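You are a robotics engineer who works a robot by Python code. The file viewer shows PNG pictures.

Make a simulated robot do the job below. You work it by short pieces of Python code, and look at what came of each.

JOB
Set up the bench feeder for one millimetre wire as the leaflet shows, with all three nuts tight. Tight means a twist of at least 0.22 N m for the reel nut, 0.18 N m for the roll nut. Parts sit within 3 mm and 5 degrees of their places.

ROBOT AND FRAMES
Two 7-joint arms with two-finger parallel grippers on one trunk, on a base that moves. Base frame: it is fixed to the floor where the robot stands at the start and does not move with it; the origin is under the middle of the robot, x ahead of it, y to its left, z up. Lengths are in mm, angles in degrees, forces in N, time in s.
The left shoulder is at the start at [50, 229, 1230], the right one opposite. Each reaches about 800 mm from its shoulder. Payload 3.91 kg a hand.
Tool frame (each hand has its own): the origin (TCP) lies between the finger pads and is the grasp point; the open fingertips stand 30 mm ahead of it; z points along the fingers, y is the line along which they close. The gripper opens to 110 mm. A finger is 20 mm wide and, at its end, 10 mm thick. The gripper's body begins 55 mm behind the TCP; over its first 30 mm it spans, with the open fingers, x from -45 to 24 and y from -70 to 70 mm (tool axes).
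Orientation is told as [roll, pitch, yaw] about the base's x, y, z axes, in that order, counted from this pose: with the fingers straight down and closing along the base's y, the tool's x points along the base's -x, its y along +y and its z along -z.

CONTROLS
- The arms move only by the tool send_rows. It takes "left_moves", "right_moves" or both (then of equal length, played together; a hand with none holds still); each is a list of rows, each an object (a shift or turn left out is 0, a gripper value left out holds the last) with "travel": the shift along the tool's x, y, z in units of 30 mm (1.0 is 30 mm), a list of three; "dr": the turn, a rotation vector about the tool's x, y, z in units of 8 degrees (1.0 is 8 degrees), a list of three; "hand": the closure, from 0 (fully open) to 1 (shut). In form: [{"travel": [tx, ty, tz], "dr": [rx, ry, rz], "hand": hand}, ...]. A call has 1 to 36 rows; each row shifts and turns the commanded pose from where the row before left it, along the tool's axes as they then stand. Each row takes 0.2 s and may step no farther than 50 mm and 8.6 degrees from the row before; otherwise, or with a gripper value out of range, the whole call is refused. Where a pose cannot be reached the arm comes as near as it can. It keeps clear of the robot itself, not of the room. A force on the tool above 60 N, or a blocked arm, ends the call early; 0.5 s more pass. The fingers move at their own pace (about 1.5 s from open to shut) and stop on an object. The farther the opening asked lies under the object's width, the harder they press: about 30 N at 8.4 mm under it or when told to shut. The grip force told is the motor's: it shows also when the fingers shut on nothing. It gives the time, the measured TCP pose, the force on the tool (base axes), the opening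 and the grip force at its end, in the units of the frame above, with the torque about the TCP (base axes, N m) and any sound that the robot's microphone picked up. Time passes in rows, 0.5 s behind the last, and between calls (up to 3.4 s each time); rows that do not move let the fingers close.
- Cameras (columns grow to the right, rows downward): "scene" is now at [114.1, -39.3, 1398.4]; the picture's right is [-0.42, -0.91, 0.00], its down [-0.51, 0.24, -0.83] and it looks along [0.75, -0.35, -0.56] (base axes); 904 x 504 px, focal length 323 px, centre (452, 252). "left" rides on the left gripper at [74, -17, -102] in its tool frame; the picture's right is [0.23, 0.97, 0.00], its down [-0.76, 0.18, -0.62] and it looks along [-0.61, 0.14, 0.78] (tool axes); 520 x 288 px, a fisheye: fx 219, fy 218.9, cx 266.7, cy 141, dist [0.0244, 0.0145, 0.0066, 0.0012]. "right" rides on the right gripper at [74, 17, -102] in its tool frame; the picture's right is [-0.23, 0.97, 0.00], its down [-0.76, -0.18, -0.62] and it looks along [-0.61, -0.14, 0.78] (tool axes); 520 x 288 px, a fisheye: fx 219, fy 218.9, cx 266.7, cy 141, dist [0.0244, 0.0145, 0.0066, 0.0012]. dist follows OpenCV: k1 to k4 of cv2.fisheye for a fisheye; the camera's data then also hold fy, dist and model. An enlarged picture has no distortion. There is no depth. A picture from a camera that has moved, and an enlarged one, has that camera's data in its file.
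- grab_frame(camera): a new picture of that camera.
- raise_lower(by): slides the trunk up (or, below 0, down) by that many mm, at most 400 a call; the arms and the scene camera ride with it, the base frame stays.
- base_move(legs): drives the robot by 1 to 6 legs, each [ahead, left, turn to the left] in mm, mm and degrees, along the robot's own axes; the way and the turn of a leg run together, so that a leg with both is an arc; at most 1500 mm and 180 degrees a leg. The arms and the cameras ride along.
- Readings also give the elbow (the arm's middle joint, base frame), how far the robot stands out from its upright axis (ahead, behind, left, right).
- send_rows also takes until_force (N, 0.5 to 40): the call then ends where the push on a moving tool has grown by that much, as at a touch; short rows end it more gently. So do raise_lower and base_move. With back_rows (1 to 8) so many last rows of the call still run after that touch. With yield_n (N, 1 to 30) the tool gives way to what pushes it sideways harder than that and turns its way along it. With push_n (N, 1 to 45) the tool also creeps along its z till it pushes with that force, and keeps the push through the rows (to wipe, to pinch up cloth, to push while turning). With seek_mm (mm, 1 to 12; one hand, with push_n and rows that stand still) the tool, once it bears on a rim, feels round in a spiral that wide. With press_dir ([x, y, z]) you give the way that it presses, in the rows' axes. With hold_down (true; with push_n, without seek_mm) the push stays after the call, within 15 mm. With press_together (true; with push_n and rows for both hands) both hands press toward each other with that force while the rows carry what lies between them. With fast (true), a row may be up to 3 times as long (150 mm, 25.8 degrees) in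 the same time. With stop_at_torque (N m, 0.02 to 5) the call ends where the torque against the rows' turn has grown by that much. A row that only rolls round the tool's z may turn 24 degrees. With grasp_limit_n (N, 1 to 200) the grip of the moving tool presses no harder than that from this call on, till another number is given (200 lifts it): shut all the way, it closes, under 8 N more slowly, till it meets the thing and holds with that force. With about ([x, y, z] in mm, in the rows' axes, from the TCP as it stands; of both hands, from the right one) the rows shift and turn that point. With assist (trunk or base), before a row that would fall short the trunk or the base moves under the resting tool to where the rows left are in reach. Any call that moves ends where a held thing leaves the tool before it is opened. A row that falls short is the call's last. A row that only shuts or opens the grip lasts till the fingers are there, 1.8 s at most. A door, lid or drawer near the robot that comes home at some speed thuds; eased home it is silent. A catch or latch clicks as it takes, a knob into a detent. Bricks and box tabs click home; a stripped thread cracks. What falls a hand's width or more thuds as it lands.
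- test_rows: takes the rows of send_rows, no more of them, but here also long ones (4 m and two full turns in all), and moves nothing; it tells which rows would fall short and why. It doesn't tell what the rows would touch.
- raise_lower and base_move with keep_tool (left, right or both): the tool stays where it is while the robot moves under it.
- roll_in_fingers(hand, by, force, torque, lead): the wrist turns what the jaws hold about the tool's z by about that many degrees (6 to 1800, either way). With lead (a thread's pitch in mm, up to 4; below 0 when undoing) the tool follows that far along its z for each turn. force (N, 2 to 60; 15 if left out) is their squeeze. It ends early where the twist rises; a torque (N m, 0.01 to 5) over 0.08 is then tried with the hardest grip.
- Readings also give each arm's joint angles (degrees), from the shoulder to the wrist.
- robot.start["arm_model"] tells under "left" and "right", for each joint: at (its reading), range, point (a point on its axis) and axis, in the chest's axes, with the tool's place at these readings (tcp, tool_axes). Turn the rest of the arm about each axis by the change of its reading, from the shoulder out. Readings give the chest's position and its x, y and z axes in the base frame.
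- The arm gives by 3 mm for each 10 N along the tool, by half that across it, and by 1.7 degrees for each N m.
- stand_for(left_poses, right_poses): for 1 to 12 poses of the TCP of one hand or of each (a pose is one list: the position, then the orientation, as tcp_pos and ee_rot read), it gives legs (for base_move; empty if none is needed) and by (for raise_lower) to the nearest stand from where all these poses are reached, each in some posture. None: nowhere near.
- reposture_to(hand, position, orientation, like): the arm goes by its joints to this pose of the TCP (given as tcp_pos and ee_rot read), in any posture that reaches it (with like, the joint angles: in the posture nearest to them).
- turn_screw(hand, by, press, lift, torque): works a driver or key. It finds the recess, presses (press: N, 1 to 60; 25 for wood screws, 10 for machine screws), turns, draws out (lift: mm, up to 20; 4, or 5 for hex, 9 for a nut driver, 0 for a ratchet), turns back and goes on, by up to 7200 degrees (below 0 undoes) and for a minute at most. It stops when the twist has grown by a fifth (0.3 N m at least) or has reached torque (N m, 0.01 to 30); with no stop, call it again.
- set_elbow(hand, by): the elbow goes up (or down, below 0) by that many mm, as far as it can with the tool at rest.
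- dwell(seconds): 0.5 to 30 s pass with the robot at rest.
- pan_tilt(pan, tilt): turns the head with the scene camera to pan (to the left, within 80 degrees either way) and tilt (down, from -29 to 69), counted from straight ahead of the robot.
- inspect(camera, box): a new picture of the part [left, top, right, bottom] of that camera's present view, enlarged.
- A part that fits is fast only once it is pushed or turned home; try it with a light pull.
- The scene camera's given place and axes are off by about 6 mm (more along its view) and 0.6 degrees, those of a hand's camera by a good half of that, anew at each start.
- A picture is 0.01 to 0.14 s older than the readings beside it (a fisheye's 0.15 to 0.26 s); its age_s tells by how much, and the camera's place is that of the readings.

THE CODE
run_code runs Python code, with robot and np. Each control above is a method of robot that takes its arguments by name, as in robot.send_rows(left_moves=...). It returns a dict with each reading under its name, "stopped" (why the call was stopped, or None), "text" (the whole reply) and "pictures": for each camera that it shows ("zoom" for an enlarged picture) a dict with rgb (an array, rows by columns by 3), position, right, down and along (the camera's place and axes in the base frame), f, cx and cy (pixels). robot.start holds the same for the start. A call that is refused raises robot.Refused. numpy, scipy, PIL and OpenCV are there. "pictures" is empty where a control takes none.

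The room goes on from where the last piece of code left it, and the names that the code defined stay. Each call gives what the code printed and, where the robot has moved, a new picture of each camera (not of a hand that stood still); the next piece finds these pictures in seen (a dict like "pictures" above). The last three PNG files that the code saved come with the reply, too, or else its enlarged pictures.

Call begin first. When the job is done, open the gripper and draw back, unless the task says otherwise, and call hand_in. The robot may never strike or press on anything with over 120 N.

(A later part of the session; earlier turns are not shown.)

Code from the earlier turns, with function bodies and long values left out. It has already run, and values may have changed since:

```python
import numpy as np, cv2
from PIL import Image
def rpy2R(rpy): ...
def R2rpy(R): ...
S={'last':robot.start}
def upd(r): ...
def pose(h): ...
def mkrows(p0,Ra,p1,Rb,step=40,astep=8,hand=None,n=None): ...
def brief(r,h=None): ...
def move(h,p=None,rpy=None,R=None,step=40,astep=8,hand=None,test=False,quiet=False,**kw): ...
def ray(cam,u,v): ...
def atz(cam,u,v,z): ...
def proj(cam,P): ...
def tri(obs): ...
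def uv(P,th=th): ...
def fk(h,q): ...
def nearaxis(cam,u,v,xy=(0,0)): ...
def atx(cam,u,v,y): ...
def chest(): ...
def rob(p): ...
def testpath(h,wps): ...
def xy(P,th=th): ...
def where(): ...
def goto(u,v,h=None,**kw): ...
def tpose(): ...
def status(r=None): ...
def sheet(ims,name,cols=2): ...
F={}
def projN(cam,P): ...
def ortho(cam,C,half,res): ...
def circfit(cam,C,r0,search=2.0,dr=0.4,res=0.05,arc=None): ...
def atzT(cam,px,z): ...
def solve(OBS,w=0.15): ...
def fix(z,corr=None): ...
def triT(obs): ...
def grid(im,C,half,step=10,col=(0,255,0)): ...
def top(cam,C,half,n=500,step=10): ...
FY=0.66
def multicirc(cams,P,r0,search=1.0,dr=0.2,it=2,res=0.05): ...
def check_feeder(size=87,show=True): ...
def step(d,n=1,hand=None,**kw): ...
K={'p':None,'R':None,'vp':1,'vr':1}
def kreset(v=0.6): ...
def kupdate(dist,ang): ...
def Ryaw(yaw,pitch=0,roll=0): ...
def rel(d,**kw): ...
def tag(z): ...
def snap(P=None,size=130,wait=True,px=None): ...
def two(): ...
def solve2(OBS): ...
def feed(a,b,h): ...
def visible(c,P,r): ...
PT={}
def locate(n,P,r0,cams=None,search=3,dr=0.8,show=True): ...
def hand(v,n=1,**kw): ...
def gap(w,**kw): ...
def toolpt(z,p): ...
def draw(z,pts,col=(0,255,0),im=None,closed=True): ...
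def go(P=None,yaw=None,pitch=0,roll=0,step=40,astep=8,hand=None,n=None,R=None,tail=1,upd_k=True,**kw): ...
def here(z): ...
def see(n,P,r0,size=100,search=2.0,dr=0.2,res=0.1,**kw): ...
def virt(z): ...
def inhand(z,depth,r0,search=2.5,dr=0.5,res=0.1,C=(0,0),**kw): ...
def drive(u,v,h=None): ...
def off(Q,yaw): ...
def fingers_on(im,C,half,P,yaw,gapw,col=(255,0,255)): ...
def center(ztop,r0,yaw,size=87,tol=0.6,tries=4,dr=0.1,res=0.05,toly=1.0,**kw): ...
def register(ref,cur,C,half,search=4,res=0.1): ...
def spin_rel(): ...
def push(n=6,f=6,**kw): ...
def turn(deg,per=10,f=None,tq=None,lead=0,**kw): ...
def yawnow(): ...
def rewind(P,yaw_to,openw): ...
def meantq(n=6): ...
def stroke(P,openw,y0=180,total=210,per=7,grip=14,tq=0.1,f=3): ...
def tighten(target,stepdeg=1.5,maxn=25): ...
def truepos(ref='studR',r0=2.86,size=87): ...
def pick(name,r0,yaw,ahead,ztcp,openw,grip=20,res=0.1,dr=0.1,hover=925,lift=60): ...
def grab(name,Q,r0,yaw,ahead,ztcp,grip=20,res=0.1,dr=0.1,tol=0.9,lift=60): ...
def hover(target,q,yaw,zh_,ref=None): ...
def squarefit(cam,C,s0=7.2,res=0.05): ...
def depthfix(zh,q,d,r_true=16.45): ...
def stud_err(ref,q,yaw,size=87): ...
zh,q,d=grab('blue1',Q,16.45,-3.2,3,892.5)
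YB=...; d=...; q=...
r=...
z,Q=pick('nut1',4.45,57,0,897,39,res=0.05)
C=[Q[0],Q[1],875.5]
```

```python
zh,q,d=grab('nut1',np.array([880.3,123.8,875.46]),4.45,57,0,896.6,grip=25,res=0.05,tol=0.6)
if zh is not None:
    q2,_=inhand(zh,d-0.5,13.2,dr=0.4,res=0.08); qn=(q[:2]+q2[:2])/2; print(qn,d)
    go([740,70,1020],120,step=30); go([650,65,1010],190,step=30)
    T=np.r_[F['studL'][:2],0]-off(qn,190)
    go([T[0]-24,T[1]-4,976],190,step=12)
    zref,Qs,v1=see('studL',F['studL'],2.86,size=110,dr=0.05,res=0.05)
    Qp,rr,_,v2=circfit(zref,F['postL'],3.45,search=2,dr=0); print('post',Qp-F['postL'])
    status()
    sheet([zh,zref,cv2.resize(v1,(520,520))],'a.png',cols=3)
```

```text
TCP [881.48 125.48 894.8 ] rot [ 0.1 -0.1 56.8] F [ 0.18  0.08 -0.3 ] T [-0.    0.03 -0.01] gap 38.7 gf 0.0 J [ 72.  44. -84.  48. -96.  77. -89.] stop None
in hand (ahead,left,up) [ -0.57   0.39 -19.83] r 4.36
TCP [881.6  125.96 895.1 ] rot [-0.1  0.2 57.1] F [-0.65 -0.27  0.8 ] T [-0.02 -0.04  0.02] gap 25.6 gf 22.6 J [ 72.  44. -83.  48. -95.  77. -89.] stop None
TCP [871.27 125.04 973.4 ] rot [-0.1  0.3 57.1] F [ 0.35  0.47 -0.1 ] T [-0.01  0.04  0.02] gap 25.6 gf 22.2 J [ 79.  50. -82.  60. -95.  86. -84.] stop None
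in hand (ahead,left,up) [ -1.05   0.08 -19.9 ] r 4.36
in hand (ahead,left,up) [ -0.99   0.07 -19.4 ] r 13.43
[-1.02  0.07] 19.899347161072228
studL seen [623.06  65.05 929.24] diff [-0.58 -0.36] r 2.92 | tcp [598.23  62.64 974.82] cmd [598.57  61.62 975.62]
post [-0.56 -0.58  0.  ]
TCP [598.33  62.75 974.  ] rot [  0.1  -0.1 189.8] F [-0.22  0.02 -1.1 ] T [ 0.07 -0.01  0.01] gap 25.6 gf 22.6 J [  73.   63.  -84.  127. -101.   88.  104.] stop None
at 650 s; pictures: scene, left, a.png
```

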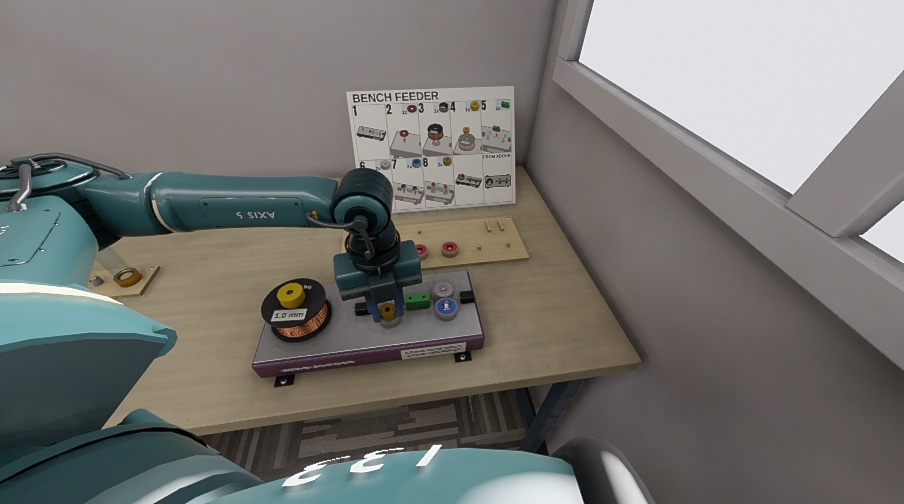

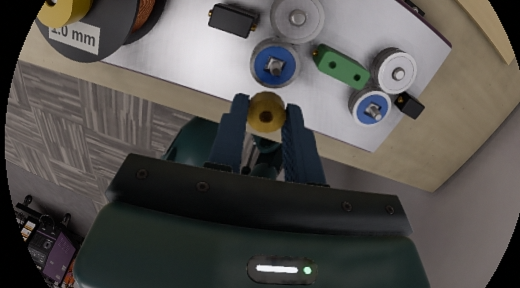

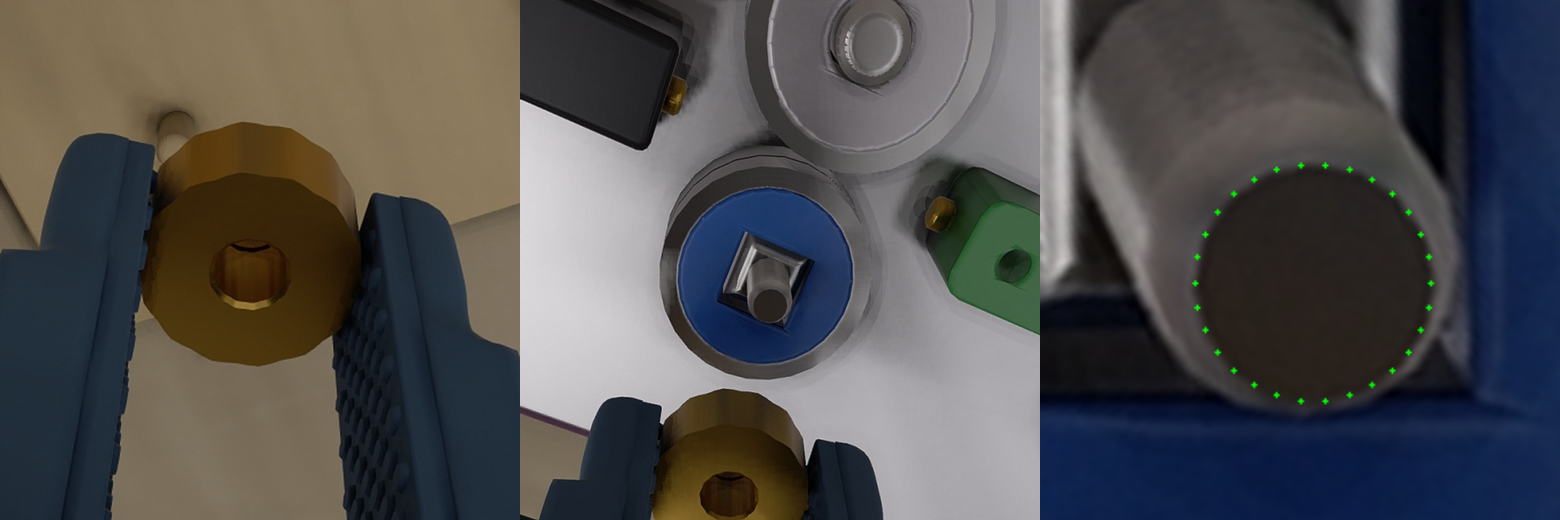

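```python
qn=np.array([-0.75,0.07])
def nut_err(sd,qn,yaw):
    z=snap(F['post'+sd],87); Qp,rr,_,vv=circfit(z,F['post'+sd],3.45,search=2.5,dr=0)
    p=here(z)-(Qp-F['post'+sd]); e=(F['stud'+sd]-p-off(qn,yaw))*[1,1,0]
    print('stud minus nut',e[:2],'true',p,'cmd',K['p']); return e,vv
T=np.r_[F['studL'][:2],0]-off(qn,190)
go([T[0],T[1],969],190,step=8)
e,vv=nut_err('L',qn,190)
if np.linalg.norm(e)>0.8: rel(e*0.5,upd_k=False); e,vv=nut_err('L',qn,190)
r=rel([0,0,-16],step=0.7,until_force=3); status(r)
e,vv2=nut_err('L',qn,190); status()
z=snap(px=(268,100),size=110)
sheet([z,cv2.resize(vv,(520,520)),cv2.resize(vv2,(520,520))],'a.png',cols=3)
```

```text
stud minus nut [-0.29 -1.48] true [623.18  66.83 969.18] cmd [623.04  65.53 969.1 ]
stud minus nut [-0.16 -0.38] true [623.05  65.73 968.94] cmd [622.89  64.79 969.1 ]
TCP [622.55  64.12 963.3 ] rot [  0.1  -0.1 189.8] F [-0.28  0.42  0.8 ] T [0.06 0.   0.01] gap 25.6 gf 22.7 J [  72.   63.  -84.  122. -102.   86.   99.] stop stopped in row 10 (left hand): the force on the tool changed by as much as was asked; the commanded pose now lies on the row's line, as far along as the tool got
TCP [622.55  64.12 963.3 ] rot [  0.1  -0.1 189.8] F [-0.28  0.42  0.8 ] T [0.06 0.   0.01] gap 25.6 gf 22.7 J [  72.   63.  -84.  122. -102.   86.   99.] stop stopped in row 10 (left hand): the force on the tool changed by as much as was asked; the commanded pose now lies on the row's line, as far along as the tool got
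stud minus nut [0.12 0.45] true [622.77  64.91 963.43] cmd [622.89  64.79 963.3 ]
TCP [622.83  64.24 963.5 ] rot [  0.   -0.2 189.8] F [-2.36  1.51  0.2 ] T [0.03 0.11 0.  ] gap 25.6 gf 22.1 J [  72.   63.  -84.  122. -102.   86.   99.] stop None
at 656 s; pictures: scene, left, a.png
```

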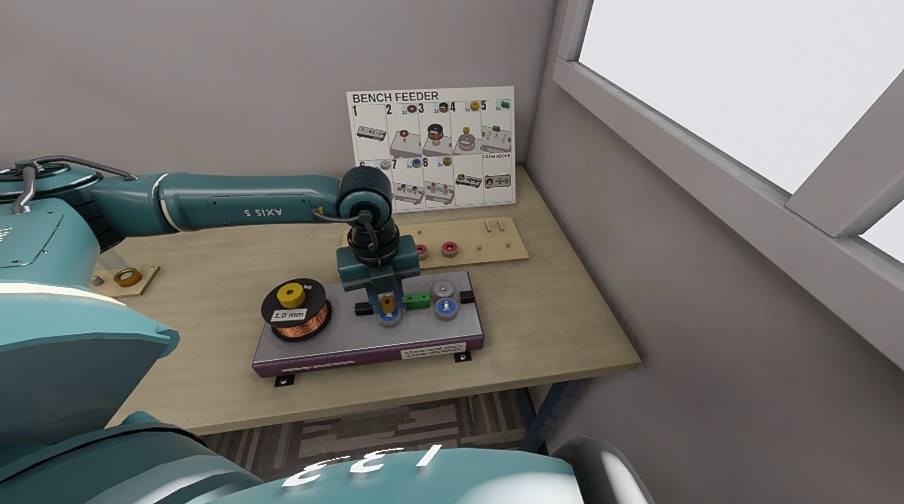

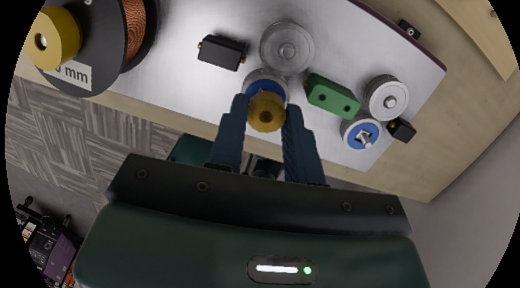

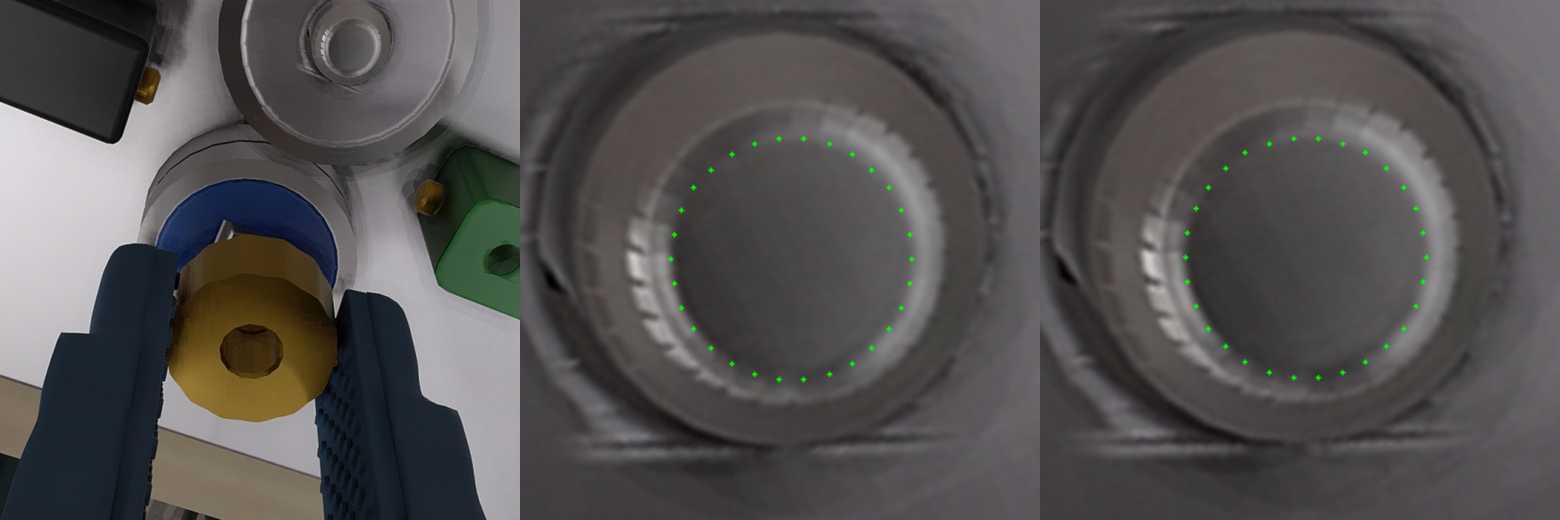

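```python
rel([-0.3,0.3,0],upd_k=False)
r=push(8,5); r=push(5,5)
z=snap(px=(268,112),size=87); print(inhand(z,d,4.4,dr=0.1,res=0.05)[0],here(z))
if tpose()[0][2]<962:
    for i in range(3):
        r=turn(72,9,f=4,tq=0.1,about=[float(-qn[0]),float(qn[1]),0.])
        if r['stopped']: break
z2=snap(px=(268,112),size=87); print(inhand(z2,d,4.4,dr=0.1,res=0.05)[0],here(z2))
sheet([z,z2],'a.png')
```

```text
TCP [622.2   65.49 958.  ] rot [  0.   -0.1 189.9] F [-1.8 -0.1  4.9] T [0.04 0.12 0.04] gap 25.2 gf 20.2 J [  71.   63.  -84.  121. -103.   85.   99.] stop None
TCP [622.2   65.49 958.  ] rot [  0.1  -0.1 189.9] F [-2.85  0.88  3.5 ] T [0.02 0.09 0.03] gap 25.2 gf 20.5 J [  71.   63.  -84.  121. -103.   85.   99.] stop None
in hand (ahead,left,up) [  0.24   0.14 -19.9 ] r 4.95
[  0.24   0.14 -19.9 ] [622.44  65.38 957.81]
TCP [623.28  65.5  957.6 ] rot [  0.1  -0.1 117.8] F [-0.15  1.67  3.1 ] T [0.01 0.03 0.03] gap 25.2 gf 20.7 J [  72.   63.  -85.  122. -102.   85.   27.] stop None
TCP [625.45  65.75 956.1 ] rot [ 0.   0.1 46. ] F [0.46 0.73 3.  ] T [0.01 0.03 0.01] gap 25.2 gf 20.9 J [  73.   63.  -86.  121. -102.   84.  -45.] stop None
TCP [624.21  65.35 956.1 ] rot [  0.    0.  -26.3] F [-0.06  0.41  4.4 ] T [-0.    0.03  0.08] gap 25.2 gf 21.1 J [  74.   63.  -87.  121. -102.   84. -117.] stop None
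in hand (ahead,left,up) [ -0.21   0.06 -19.9 ] r 4.4
[ -0.21   0.06 -19.9 ] [623.97  65.46 956.57]
at 667 s; pictures: scene, left, a.png
```

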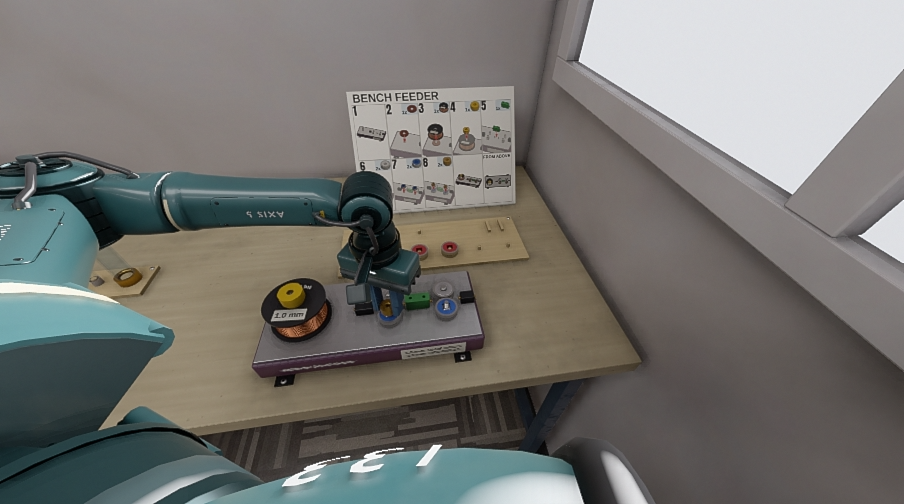

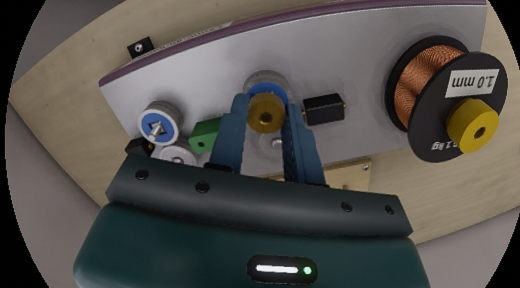

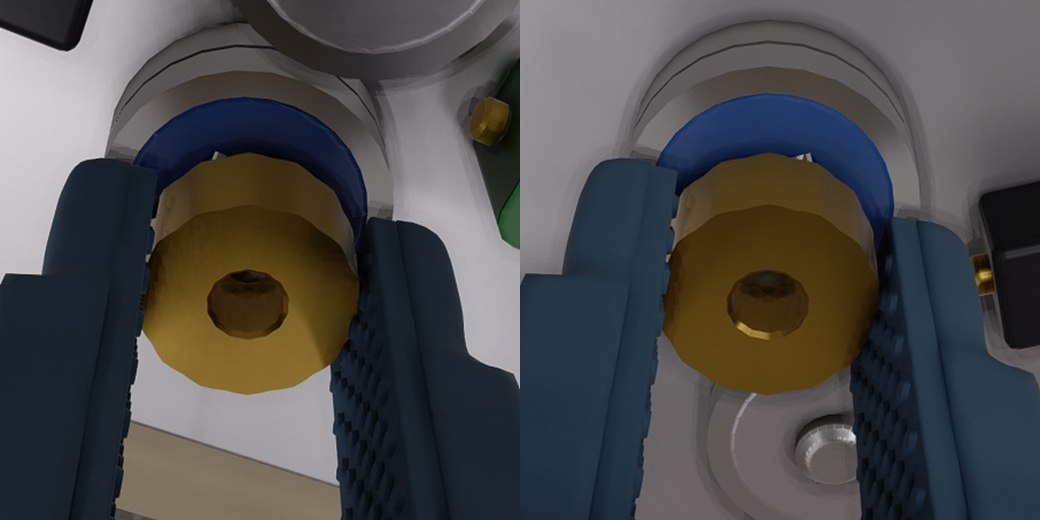

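```python
def run_nut(sd,zs,y0=190,total=216):
    for k,zz in enumerate(zs):
        P=[F['stud'+sd][0],F['stud'+sd][1],zz]
        rewind(P,y0,33)
        r=hand(1.0,grasp_limit_n=20); status(r)
        f=uv(r['left_wrist_force'])
        left=total
        while left>0:
            dd=min(left,108); r=turn(dd,6,f=3,tq=0.09); left-=dd
            if r['stopped']: return r,k
    return r,None
r,k=run_nut('L',[956.5,956,955.5])
print(k,r['left_elbow'])
z2=snap(px=(268,112),size=87); print(inhand(z2,d+1,4.4,dr=0.1,res=0.05)[0],here(z2))
Image.fromarray(z2['rgb']).save('a.png')
```

```text
TCP [623.45  65.36 954.4 ] rot [  0.1   0.1 190.1] F [ 0.61  1.66 -0.4 ] T [0.01 0.   0.02] gap 25.3 gf 17.4 J [  66.   62.  -78.  121. -104.   88.   98.] stop None
TCP [623.3   65.19 954.  ] rot [-0.3  0.  82.2] F [0.53 1.85 3.  ] T [-0.01  0.05  0.01] gap 25.3 gf 17.3 J [  68.   62.  -80.  121. -104.   87.   -9.] stop None
TCP [622.6   64.79 954.9 ] rot [  0.    0.  -26.2] F [-0.16  2.21  2.9 ] T [-0.02 -0.01  0.06] gap 25.3 gf 18.3 J [  70.   63.  -83.  121. -103.   86. -117.] stop None
TCP [625.47  65.44 956.  ] rot [  0.   -0.1 190.1] F [-0.54 -0.01 -0.6 ] T [ 0.    0.   -0.01] gap 25.4 gf 16.9 J [  60.   62.  -71.  121. -106.   91.   97.] stop None
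TCP [624.13  64.23 956.1 ] rot [ 0.2  0.3 82. ] F [-2.59 -4.21  2.4 ] T [0.03 0.02 0.03] gap 25.4 gf 17.7 J [  63.   62.  -75.  121. -105.   89.  -10.] stop None
TCP [622.38  65.57 955.3 ] rot [  0.    0.1 -26.2] F [-3.77  1.25  3.1 ] T [0.01 0.14 0.06] gap 25.4 gf 17.6 J [  66.   62.  -78.  121. -104.   88. -118.] stop None
TCP [623.74  65.7  954.  ] rot [ -0.3  -0.2 190. ] F [-0.59 -0.14 -0.1 ] T [-0.03 -0.02  0.02] gap 25.5 gf 17.7 J [  55.   60.  -65.  121. -107.   94.   96.] stop None
TCP [623.41  65.45 953.6 ] rot [ 0.2 -0.4 81.7] F [-2.32  1.42  3.8 ] T [-0.02 -0.05  0.04] gap 25.5 gf 17.4 J [  59.   61.  -70.  121. -106.   92.  -11.] stop None
TCP [623.3   63.89 955.4 ] rot [  0.2   0.3 -26.4] F [-2.06  0.01  2.7 ] T [ 0.   -0.01  0.02] gap 25.5 gf 17.8 J [  63.   62.  -75.  121. -105.   89. -119.] stop None
None [684.5, 109.0, 1154.2]
in hand (ahead,left,up) [  1.12   0.14 -20.9 ] r 4.47
[  1.12   0.14 -20.9 ] [623.18  65.08 954.72]
at 707 s; pictures: scene, a.png
```

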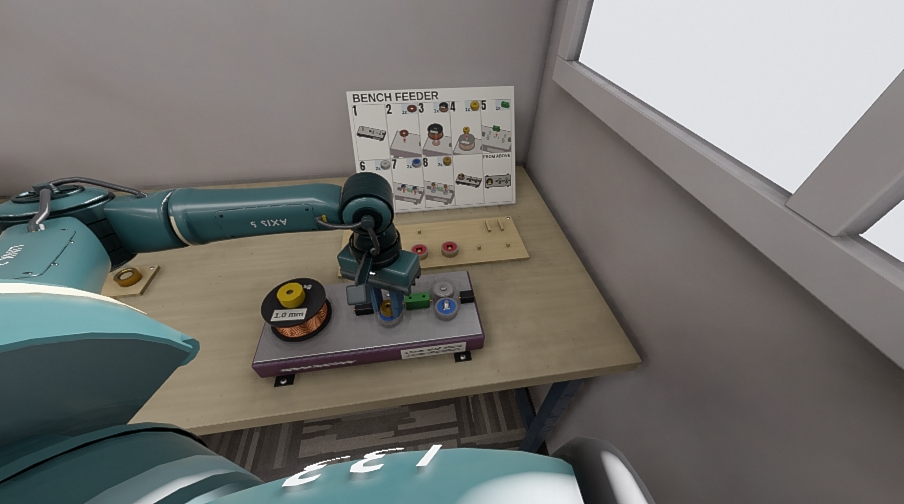

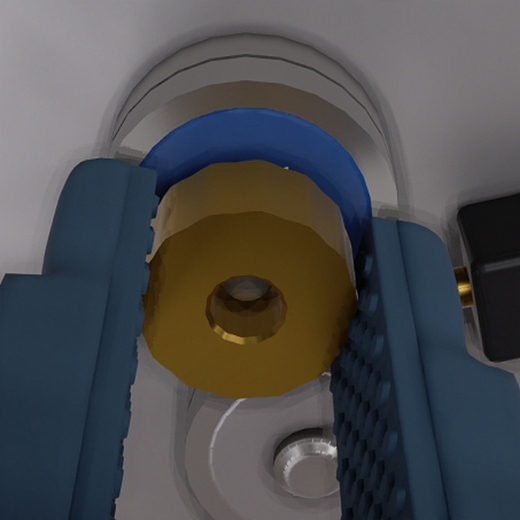

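```python
r,k=run_nut('L',[955.5,955.2,955.2,955.2])
print(k,r['left_elbow'])
z2=snap(px=(268,112),size=87); print(inhand(z2,d+2,4.4,dr=0.1,res=0.05)[0],here(z2))
Image.fromarray(z2['rgb']).save('a.png')
```

```text
TCP [625.02  66.01 956.1 ] rot [  0.   -0.2 190. ] F [ 1.79 -2.5  -0.2 ] T [-0.   -0.02 -0.02] gap 25.1 gf 17.6 J [  51.   60.  -60.  121. -108.   96.   96.] stop None
TCP [623.43  63.83 955.3 ] rot [ 0.1  0.3 81.8] F [-0.89 -4.38  5.2 ] T [-0.14  0.06  0.04] gap 25.1 gf 18.1 J [  56.   61.  -66.  121. -107.   93.  -12.] stop None
TCP [623.68  66.1  956.2 ] rot [ -0.1   0.1 -26.4] F [-0.81 -1.96  2.9 ] T [ 0.03 -0.01  0.  ] gap 25.1 gf 17.8 J [  60.   62.  -71.  121. -105.   90. -119.] stop None
TCP [623.88  64.56 955.6 ] rot [ -0.3   0.1 190.2] F [0.28 2.71 0.8 ] T [ 0.19 -0.01 -0.02] gap 25.3 gf 17.8 J [  47.   58.  -55.  121. -110.   98.   95.] stop None
TCP [623.6   64.99 955.8 ] rot [-0.4 -0.1 81.7] F [1.24 0.41 3.7 ] T [0.02 0.02 0.03] gap 25.3 gf 17.5 J [  54.   60.  -63.  121. -108.   94.  -12.] stop None
TCP [622.86  65.98 954.4 ] rot [  0.2   0.  -26.2] F [-0.74  4.13  3.9 ] T [-0.01  0.03  0.04] gap 25.3 gf 17.5 J [  59.   61.  -69.  121. -106.   92. -119.] stop None
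TCP [625.17  65.64 958.4 ] rot [ -0.1   0.1 189.6] F [ 0.61  0.36 -0.2 ] T [-0.02  0.01  0.03] gap 25.2 gf 18.0 J [  45.   57.  -52.  121. -111.  100.   94.] stop None
TCP [624.05  63.12 956.4 ] rot [ 0.3  0.4 81.5] F [-5.65 -7.53  0.7 ] T [-0.2   0.05  0.05] gap 25.2 gf 17.6 J [  52.   60.  -61.  121. -108.   95.  -13.] stop None
TCP [622.33  64.14 956.9 ] rot [ 0.3  0.7 46.9] F [-1.38  0.73  2.6 ] T [-0.03  0.04 -0.09] gap 25.2 gf 17.4 J [  53.   60.  -63.  121. -107.   94.  -47.] stop stopped in row 7 (left hand): the torque grew by the amount asked; the commanded pose is now the measured one
2 [679.4, 110.7, 1127.4]
in hand (ahead,left,up) [  1.62  -0.26 -21.9 ] r 4.3
[  1.62  -0.26 -21.9 ] [622.47  63.87 956.74]
at 746 s; pictures: scene, left, a.png
```

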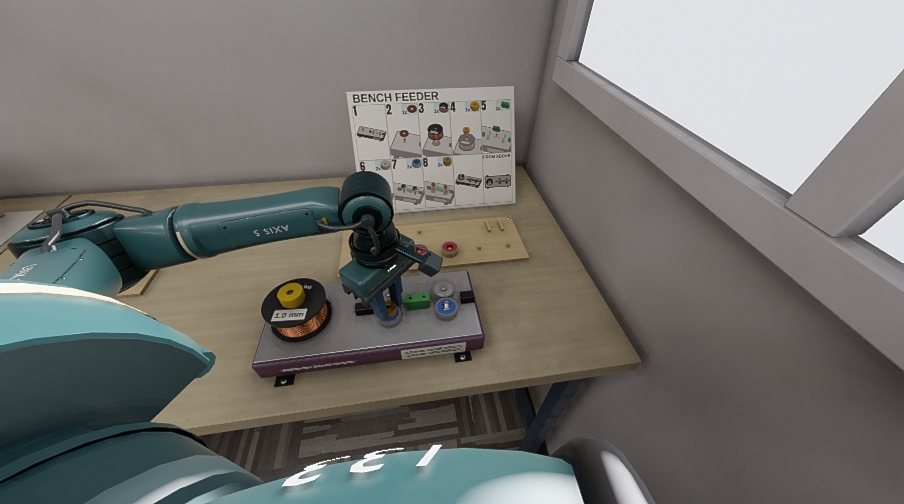

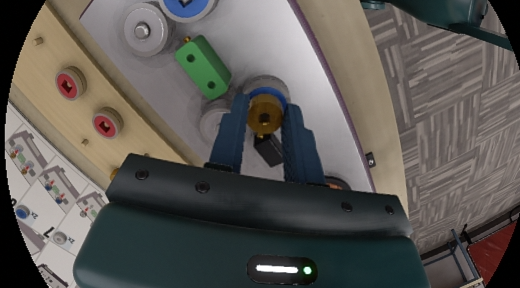

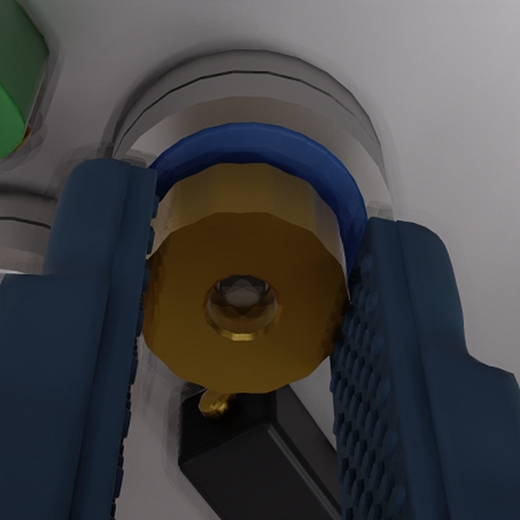

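```python
def final_tight(sd,tq=0.25):
    rewind([F['stud'+sd][0],F['stud'+sd][1],954.8],150,33)
    r=hand(1.0,grasp_limit_n=40); status(r)
    zb=snap(px=(268,112),size=87); status()
    r=turn(90,2.5,tq=tq)
    zc=snap(px=(268,112),size=87); status()
    return r,zb,zc
r,zb,zc=final_tight('L')
if r['stopped']:
    r=upd(robot.send_rows(left_moves=[{'dr':[0,0,1.5/8]}]*2)); status(r)
zd=snap(px=(268,112),size=87); status()
sheet([zb,zc,zd],'a.png',cols=3)
```

```text
TCP [623.36  66.62 953.6 ] rot [  0.1  -0.4 150.1] F [1.67 1.45 0.2 ] T [ 0.07 -0.06  0.02] gap 25.4 gf 29.5 J [  46.   58.  -55.  121. -110.   98.   55.] stop None
TCP [623.36  66.62 953.6 ] rot [  0.1  -0.4 150.1] F [ 0.96  1.59 -0.8 ] T [0.06 0.   0.07] gap 25.4 gf 29.9 J [  46.   58.  -55.  121. -110.   98.   55.] stop None
TCP [623.09  65.97 954.9 ] rot [  0.   -0.2 107.2] F [0.76 1.29 0.8 ] T [-0.02 -0.01  0.  ] gap 25.4 gf 29.4 J [  49.   59.  -58.  121. -109.   96.   13.] stop stopped in row 18 (left hand): the torque grew by the amount asked; the commanded pose is now the measured one
TCP [623.09  65.97 954.9 ] rot [  0.   -0.2 107.4] F [ 0.08 -0.18 -0.3 ] T [-0.03 -0.05  0.01] gap 25.4 gf 30.4 J [  49.   59.  -58.  121. -109.   96.   13.] stop None
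TCP [623.09  65.97 954.9 ] rot [ -0.1  -0.2 105. ] F [ 2.94 -0.84 -0.4 ] T [0.03 0.09 0.3 ] gap 25.3 gf 30.6 J [  49.   59.  -58.  121. -109.   96.   11.] stop None
TCP [623.09  65.97 954.9 ] rot [  0.    0.  104.9] F [ 3.14 -1.3  -0.8 ] T [0.02 0.05 0.16] gap 25.3 gf 30.2 J [  49.   59.  -58.  121. -109.   96.   10.] stop None
at 758 s; pictures: scene, left, a.png
```

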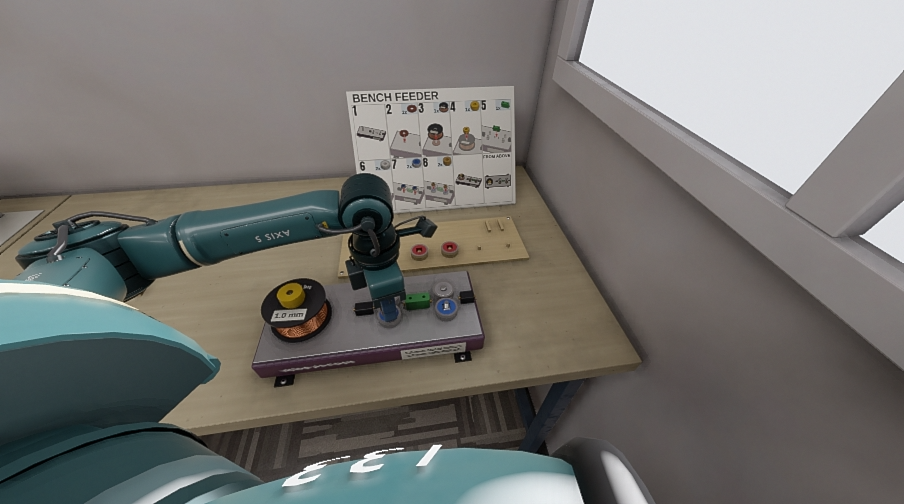

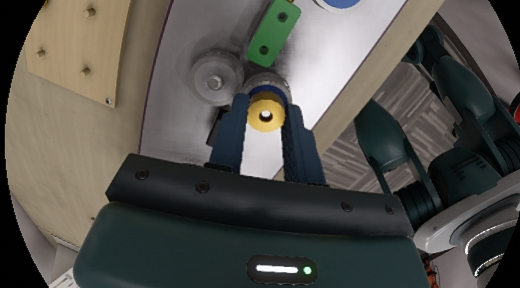

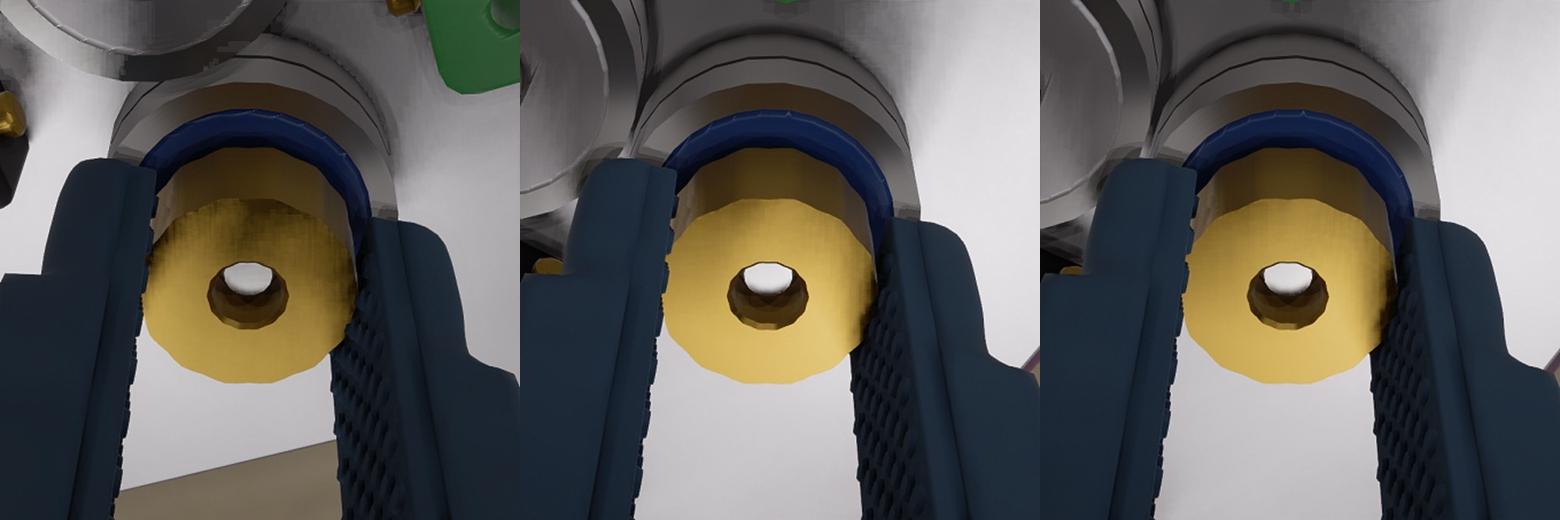

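```python
r=gap(34); kreset()
rel([0,0,25],step=8); go([680,65,1020],40,step=25); status()
try:
    p,R=pose('left'); J=S['last']['left_joint angles']
    r=upd(robot.reposture_to(hand='left',position=[float(a) for a in p],orientation=[float(a) for a in R2rpy(R)],like=[100,J[1],-105,J[3],-88,82,J[6]])); status(r); print(r['left_elbow'])
except robot.Refused as e: print(e)
kreset()
z,Q=pick('nut2',4.45,40,0,897,39,res=0.05); status()
C=[Q[0],Q[1],875.5]
sheet([z,fingers_on(top(z,C,45,n=520),C,45,Q,40,39)],'a.png',cols=2)
```

```text
TCP [ 679.17   64.09 1023.6 ] rot [ 0.2  0.1 40.1] F [ 0.49  0.64 -0.4 ] T [-0.01  0.04  0.  ] gap 34.3 gf 0.0 J [  62.   58.  -57.  111. -101.  103.  -62.] stop None
TCP [ 678.86   64.06 1023.1 ] rot [ 0.2 -0.2 40. ] F [ 0.14 -1.13 -0.7 ] T [ 0.01  0.01 -0.03] gap 34.3 gf 0.1 J [ 102.   61. -106.  112.  -87.   82.  -60.] stop None
[694.7, 94.1, 1253.6]
nut2 seen [894.55  74.72 875.27] diff [0.45 1.29] r 4.49 | tcp [894.27  74.48 923.69] cmd [894.04  73.72 924.38]
TCP [893.91  74.56 923.4 ] rot [ 0.1  0.5 40. ] F [0.29 0.88 0.6 ] T [-0.01  0.03  0.02] gap 39.2 gf 0.2 J [  83.   35. -103.   38.  -80.   75. -107.] stop None
at 768 s; pictures: scene, left, a.png
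```

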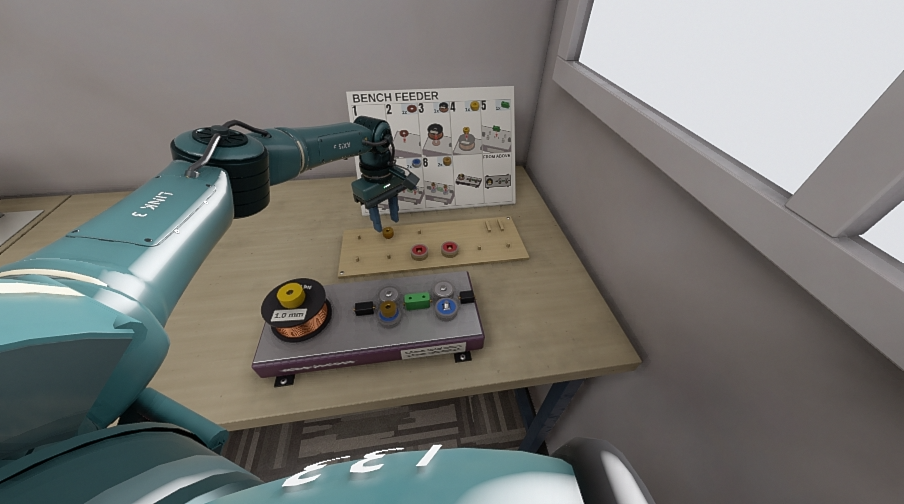

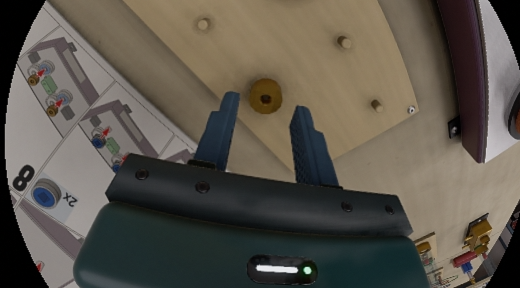

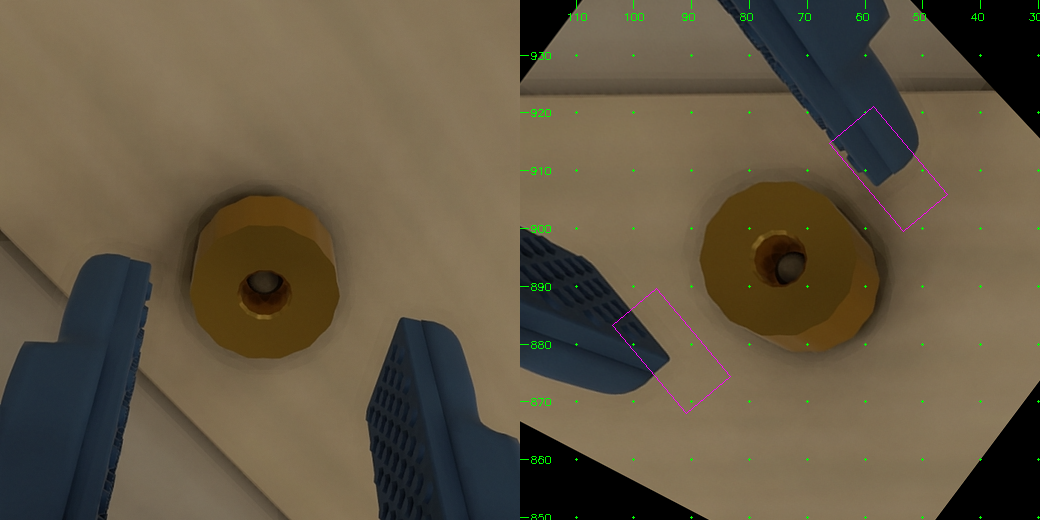

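```python
zh,q,d=grab('nut2',np.array([894.3,74.1,875.3]),4.45,40,0,896.2,grip=25,res=0.05,tol=0.6)
if zh is not None:
    q2,_=inhand(zh,d-0.5,13.4,dr=0.3,res=0.08); qn=(q[:2]+q2[:2])/2+[0.2,0]; print(qn,d)
    go([740,20,1010],120,step=30); go([640,-34,1000],190,step=30)
    T=np.r_[F['studR'][:2],0]-off(qn,190)
    go([T[0],T[1],985],190,step=12); go([T[0],T[1],970],190,step=6)
    e,vv=nut_err('R',qn,190)
    if np.linalg.norm(e)>0.8: rel(e*0.5,upd_k=False); e,vv=nut_err('R',qn,190)
    status()
    z=snap(px=(268,100),size=110)
    sheet([zh,z,cv2.resize(vv,(520,520))],'a.png',cols=3)
```

```text
TCP [894.87  73.55 895.5 ] rot [-0.2 -0.1 40.1] F [ 0.11  0.26 -0.1 ] T [0.01 0.   0.01] gap 39.2 gf 0.0 J [  80.   33. -103.   34.  -80.   73. -109.] stop None
in hand (ahead,left,up) [ -0.47   0.82 -20.24] r 4.32
TCP [894.76  73.29 895.3 ] rot [-0.1 -0.1 40. ] F [ 0.53 -0.75  0.5 ] T [-0.04  0.01 -0.02] gap 26.2 gf 23.5 J [  80.   33. -103.   34.  -80.   73. -109.] stop None
TCP [884.44  71.29 976.9 ] rot [-0.1 -0.1 40.2] F [-0.46 -0.19 -0.8 ] T [ 0.03 -0.02  0.  ] gap 26.2 gf 23.9 J [  90.   40. -105.   50.  -80.   79. -101.] stop None
in hand (ahead,left,up) [ -0.54  -0.1  -20.24] r 4.46
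in hand (ahead,left,up) [ -0.31   0.01 -19.74] r 13.28
[-0.22 -0.05] 20.23583831347287
stud minus nut [-0.21 -0.51] true [624.8  -33.78 970.16] cmd [624.66 -33.96 970.05]
TCP [624.79 -32.48 970.6 ] rot [ -0.1   0.  189.8] F [ 0.3 -0.2  0. ] T [-0.02  0.02 -0.01] gap 26.2 gf 23.5 J [  98.   41. -112.  109.  -90.   72.  107.] stop None
at 783 s; pictures: scene, left, a.png
```

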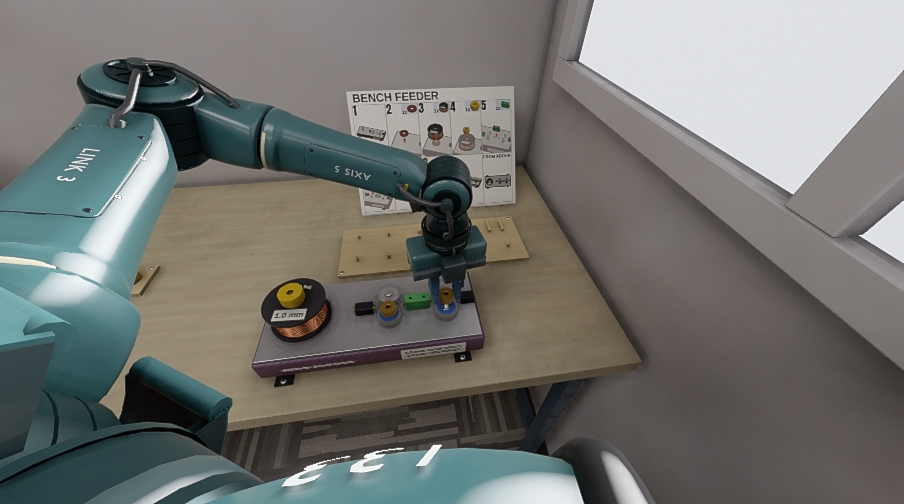

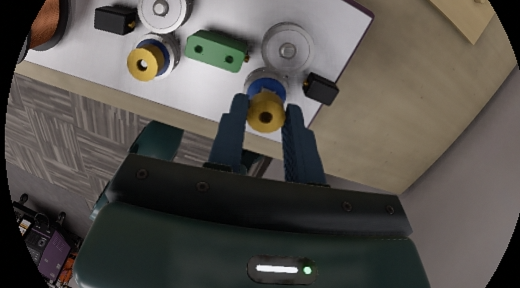

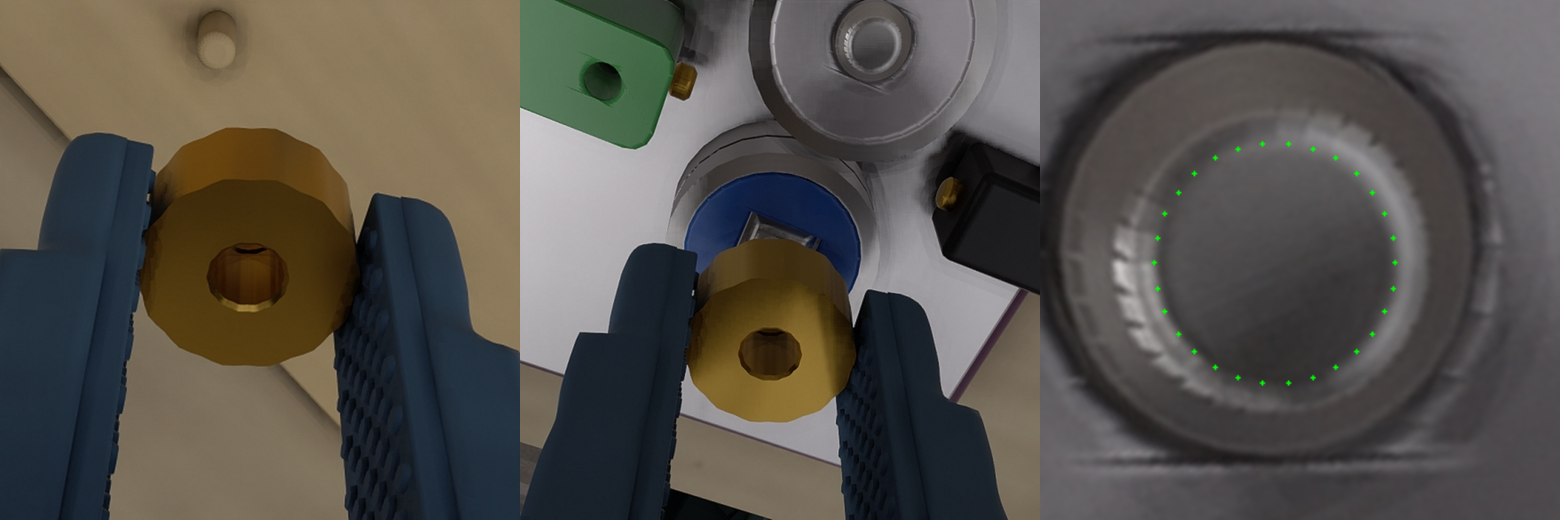

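```python
r=rel([-0.2,-0.3,-16],step=0.7,until_force=3); status(r)
e,vv2=nut_err('R',qn,190); status()
if tpose()[0][2]>964.5 and np.linalg.norm(e)>0.7:
    rel(e*0.6+[0,0,0.3],upd_k=False); e,vv2=nut_err('R',qn,190)
r=push(8,5); r=push(5,5)
z=snap(px=(268,112),size=87); print(here(z))
if tpose()[0][2]<961:
    for i in range(3):
        r=turn(72,9,f=4,tq=0.1)
        if r['stopped']: break
z2=snap(px=(268,112),size=87); print(here(z2))
sheet([z,z2],'a.png')
```

```text
TCP [624.72 -35.97 958.3 ] rot [ -0.1   0.  189.8] F [-0.42 -0.28 -0.4 ] T [0.01 0.   0.02] gap 26.2 gf 23.1 J [  97.   41. -113.  109.  -91.   71.  107.] stop stopped in row 19 (left hand): the force on the tool changed by as much as was asked; the commanded pose now lies on the row's line, as far along as the tool got
TCP [624.72 -35.97 958.3 ] rot [ -0.1   0.  189.8] F [-0.42 -0.28 -0.4 ] T [0.01 0.   0.02] gap 26.2 gf 23.1 J [  97.   41. -113.  109.  -91.   71.  107.] stop stopped in row 19 (left hand): the force on the tool changed by as much as was asked; the commanded pose now lies on the row's line, as far along as the tool got
stud minus nut [0.47 0.42] true [624.13 -34.71 957.9 ] cmd [624.51 -34.18 958.27]
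TCP [624.72 -35.97 958.3 ] rot [ -0.1   0.  189.8] F [-0.16  0.91  0.2 ] T [-0.03 -0.02  0.02] gap 26.2 gf 23.5 J [  97.   41. -113.  109.  -91.   71.  107.] stop None
TCP [624.72 -35.97 958.2 ] rot [ -0.1   0.1 189.8] F [-0.05  1.17  5.  ] T [0.04 0.03 0.03] gap 26.2 gf 23.3 J [  97.   41. -113.  109.  -91.   71.  107.] stop None
TCP [624.72 -35.97 958.2 ] rot [ -0.1   0.1 189.8] F [0.53 1.85 4.4 ] T [ 0.04 -0.02  0.01] gap 26.2 gf 22.5 J [  97.   41. -113.  109.  -91.   71.  107.] stop None
[624.67 -34.75 957.83]
TCP [624.99 -35.32 958.  ] rot [ -0.1   0.  117.9] F [0.44 3.11 4.6 ] T [-0.    0.05  0.03] gap 26.2 gf 23.5 J [  96.   41. -111.  109.  -92.   72.   35.] stop None
TCP [624.93 -34.91 958.2 ] rot [-0.1 -0.2 46.1] F [2.98 0.91 2.8 ] T [ 0.02 -0.01 -0.02] gap 26.2 gf 24.0 J [  95.   41. -110.  109.  -92.   73.  -37.] stop None
TCP [625.03 -35.41 957.9 ] rot [ -0.1  -0.1 -26. ] F [ 1.88 -0.09  3.9 ] T [ 0.02 -0.17  0.06] gap 26.2 gf 23.7 J [  94.   42. -109.  109.  -93.   73. -109.] stop None
[625.01 -34.79 957.7 ]
at 798 s; pictures: scene, left, a.png
```

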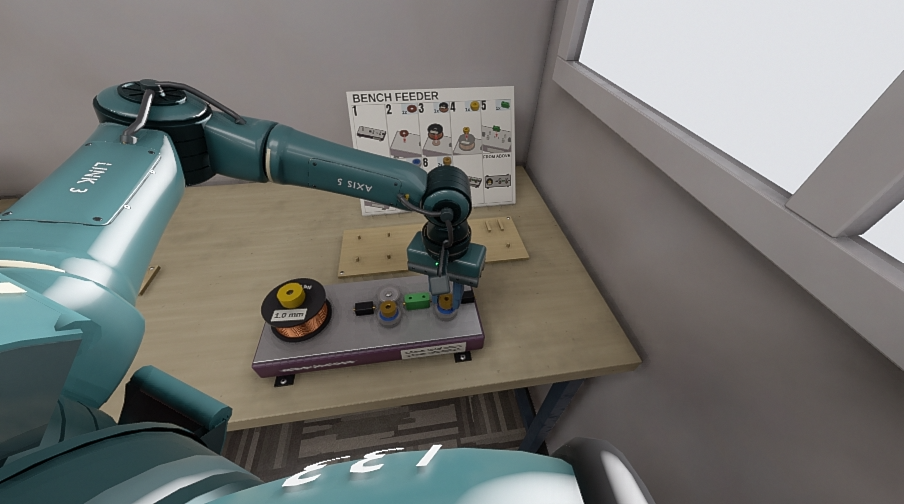

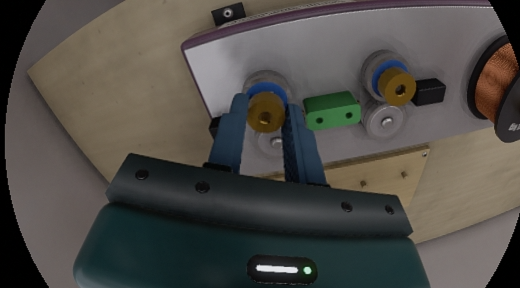

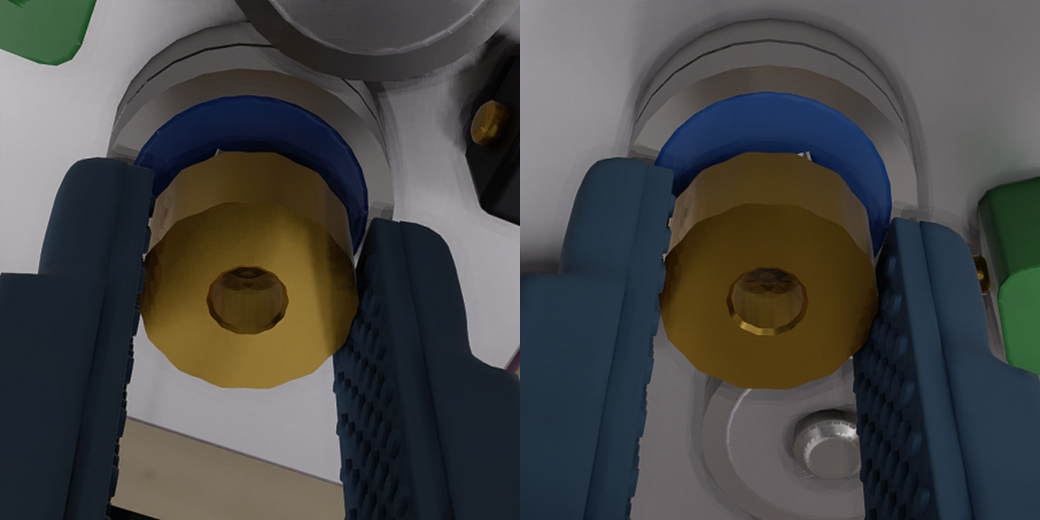

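```python
r,k=run_nut('R',[956.5,956,955.5,955.3])
print(k,r['left_elbow'])
z2=snap(px=(268,112),size=87); print(here(z2))
Image.fromarray(z2['rgb']).save('a.png')
```

```text
TCP [625.28 -34.98 956.2 ] rot [  0.    0.5 189.8] F [ 3.2  -2.25  1.6 ] T [-0.12 -0.01  0.  ] gap 26.4 gf 17.1 J [  90.   42. -104.  109.  -96.   76.  107.] stop None
TCP [625.99 -35.12 954.3 ] rot [-0.3  0.1 82. ] F [-0.79 -4.11  4.  ] T [-0.13  0.01  0.03] gap 26.4 gf 16.9 J [  89.   43. -104.  109.  -95.   76.   -1.] stop None
TCP [625.87 -34.84 953.9 ] rot [ -0.2  -0.3 -25.9] F [-0.81 -1.96  3.3 ] T [-0.16  0.09  0.01] gap 25.9 gf 17.0 J [  90.   43. -105.  109.  -95.   76. -109.] stop None
TCP [625.42 -35.57 956.2 ] rot [ -0.2  -0.1 189.8] F [ 0.19  0.84 -0.3 ] T [ 0.03 -0.02  0.  ] gap 26.1 gf 17.9 J [ 83.  43. -96. 108. -98.  82. 106.] stop None
TCP [625.23 -35.65 955.8 ] rot [-0.3 -0.3 81.7] F [0.49 2.48 3.1 ] T [ 0.01 -0.03  0.04] gap 26.1 gf 17.8 J [ 85.  43. -98. 109. -98.  80.  -2.] stop None
TCP [624.56 -35.06 955.3 ] rot [  0.1  -0.1 -26.4] F [0.41 2.66 3.  ] T [-0.01  0.04  0.  ] gap 26.1 gf 17.3 J [  86.   43. -100.  109.  -97.   79. -110.] stop None
TCP [626.84 -34.55 955.2 ] rot [  0.3   0.3 190.1] F [ 1.92 -3.32  0.3 ] T [0.04 0.01 0.  ] gap 26.1 gf 17.0 J [  77.   44.  -89.  109. -102.   85.  106.] stop None
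TCP [625.26 -35.96 953.4 ] rot [ 0.   0.4 82.3] F [-2.56 -4.53  2.7 ] T [-0.14  0.08  0.05] gap 26.1 gf 16.9 J [  80.   44.  -93.  108. -100.   83.   -2.] stop None
TCP [623.03 -33.2  953.1 ] rot [ -0.4  -0.2 -26.1] F [-3.88  0.23  4.8 ] T [0.04 0.07 0.01] gap 26.1 gf 17.3 J [  82.   44.  -96.  109.  -99.   81. -110.] stop None
TCP [624.85 -34.72 955.7 ] rot [  0.1   0.1 190. ] F [-0.34  0.29 -0.4 ] T [ 0.02 -0.03 -0.03] gap 26.2 gf 17.3 J [  73.   43.  -84.  109. -104.   88.  105.] stop None
TCP [625.09 -34.52 955.4 ] rot [ 0.   0.1 81.9] F [ 1.6 -0.2  3.2] T [-0.01  0.03  0.06] gap 26.2 gf 17.1 J [  77.   44.  -89.  108. -102.   86.   -3.] stop None
TCP [625.21 -34.79 954.6 ] rot [  0.1   0.1 -26.1] F [ 0.51 -0.44  4.2 ] T [ 0.04 -0.05  0.06] gap 26.2 gf 17.2 J [  80.   43.  -93.  108. -100.   83. -110.] stop None
None [687.4, -2.5, 1183.2]
[624.99 -34.45 954.56]
at 851 s; pictures: scene, left, a.png
```

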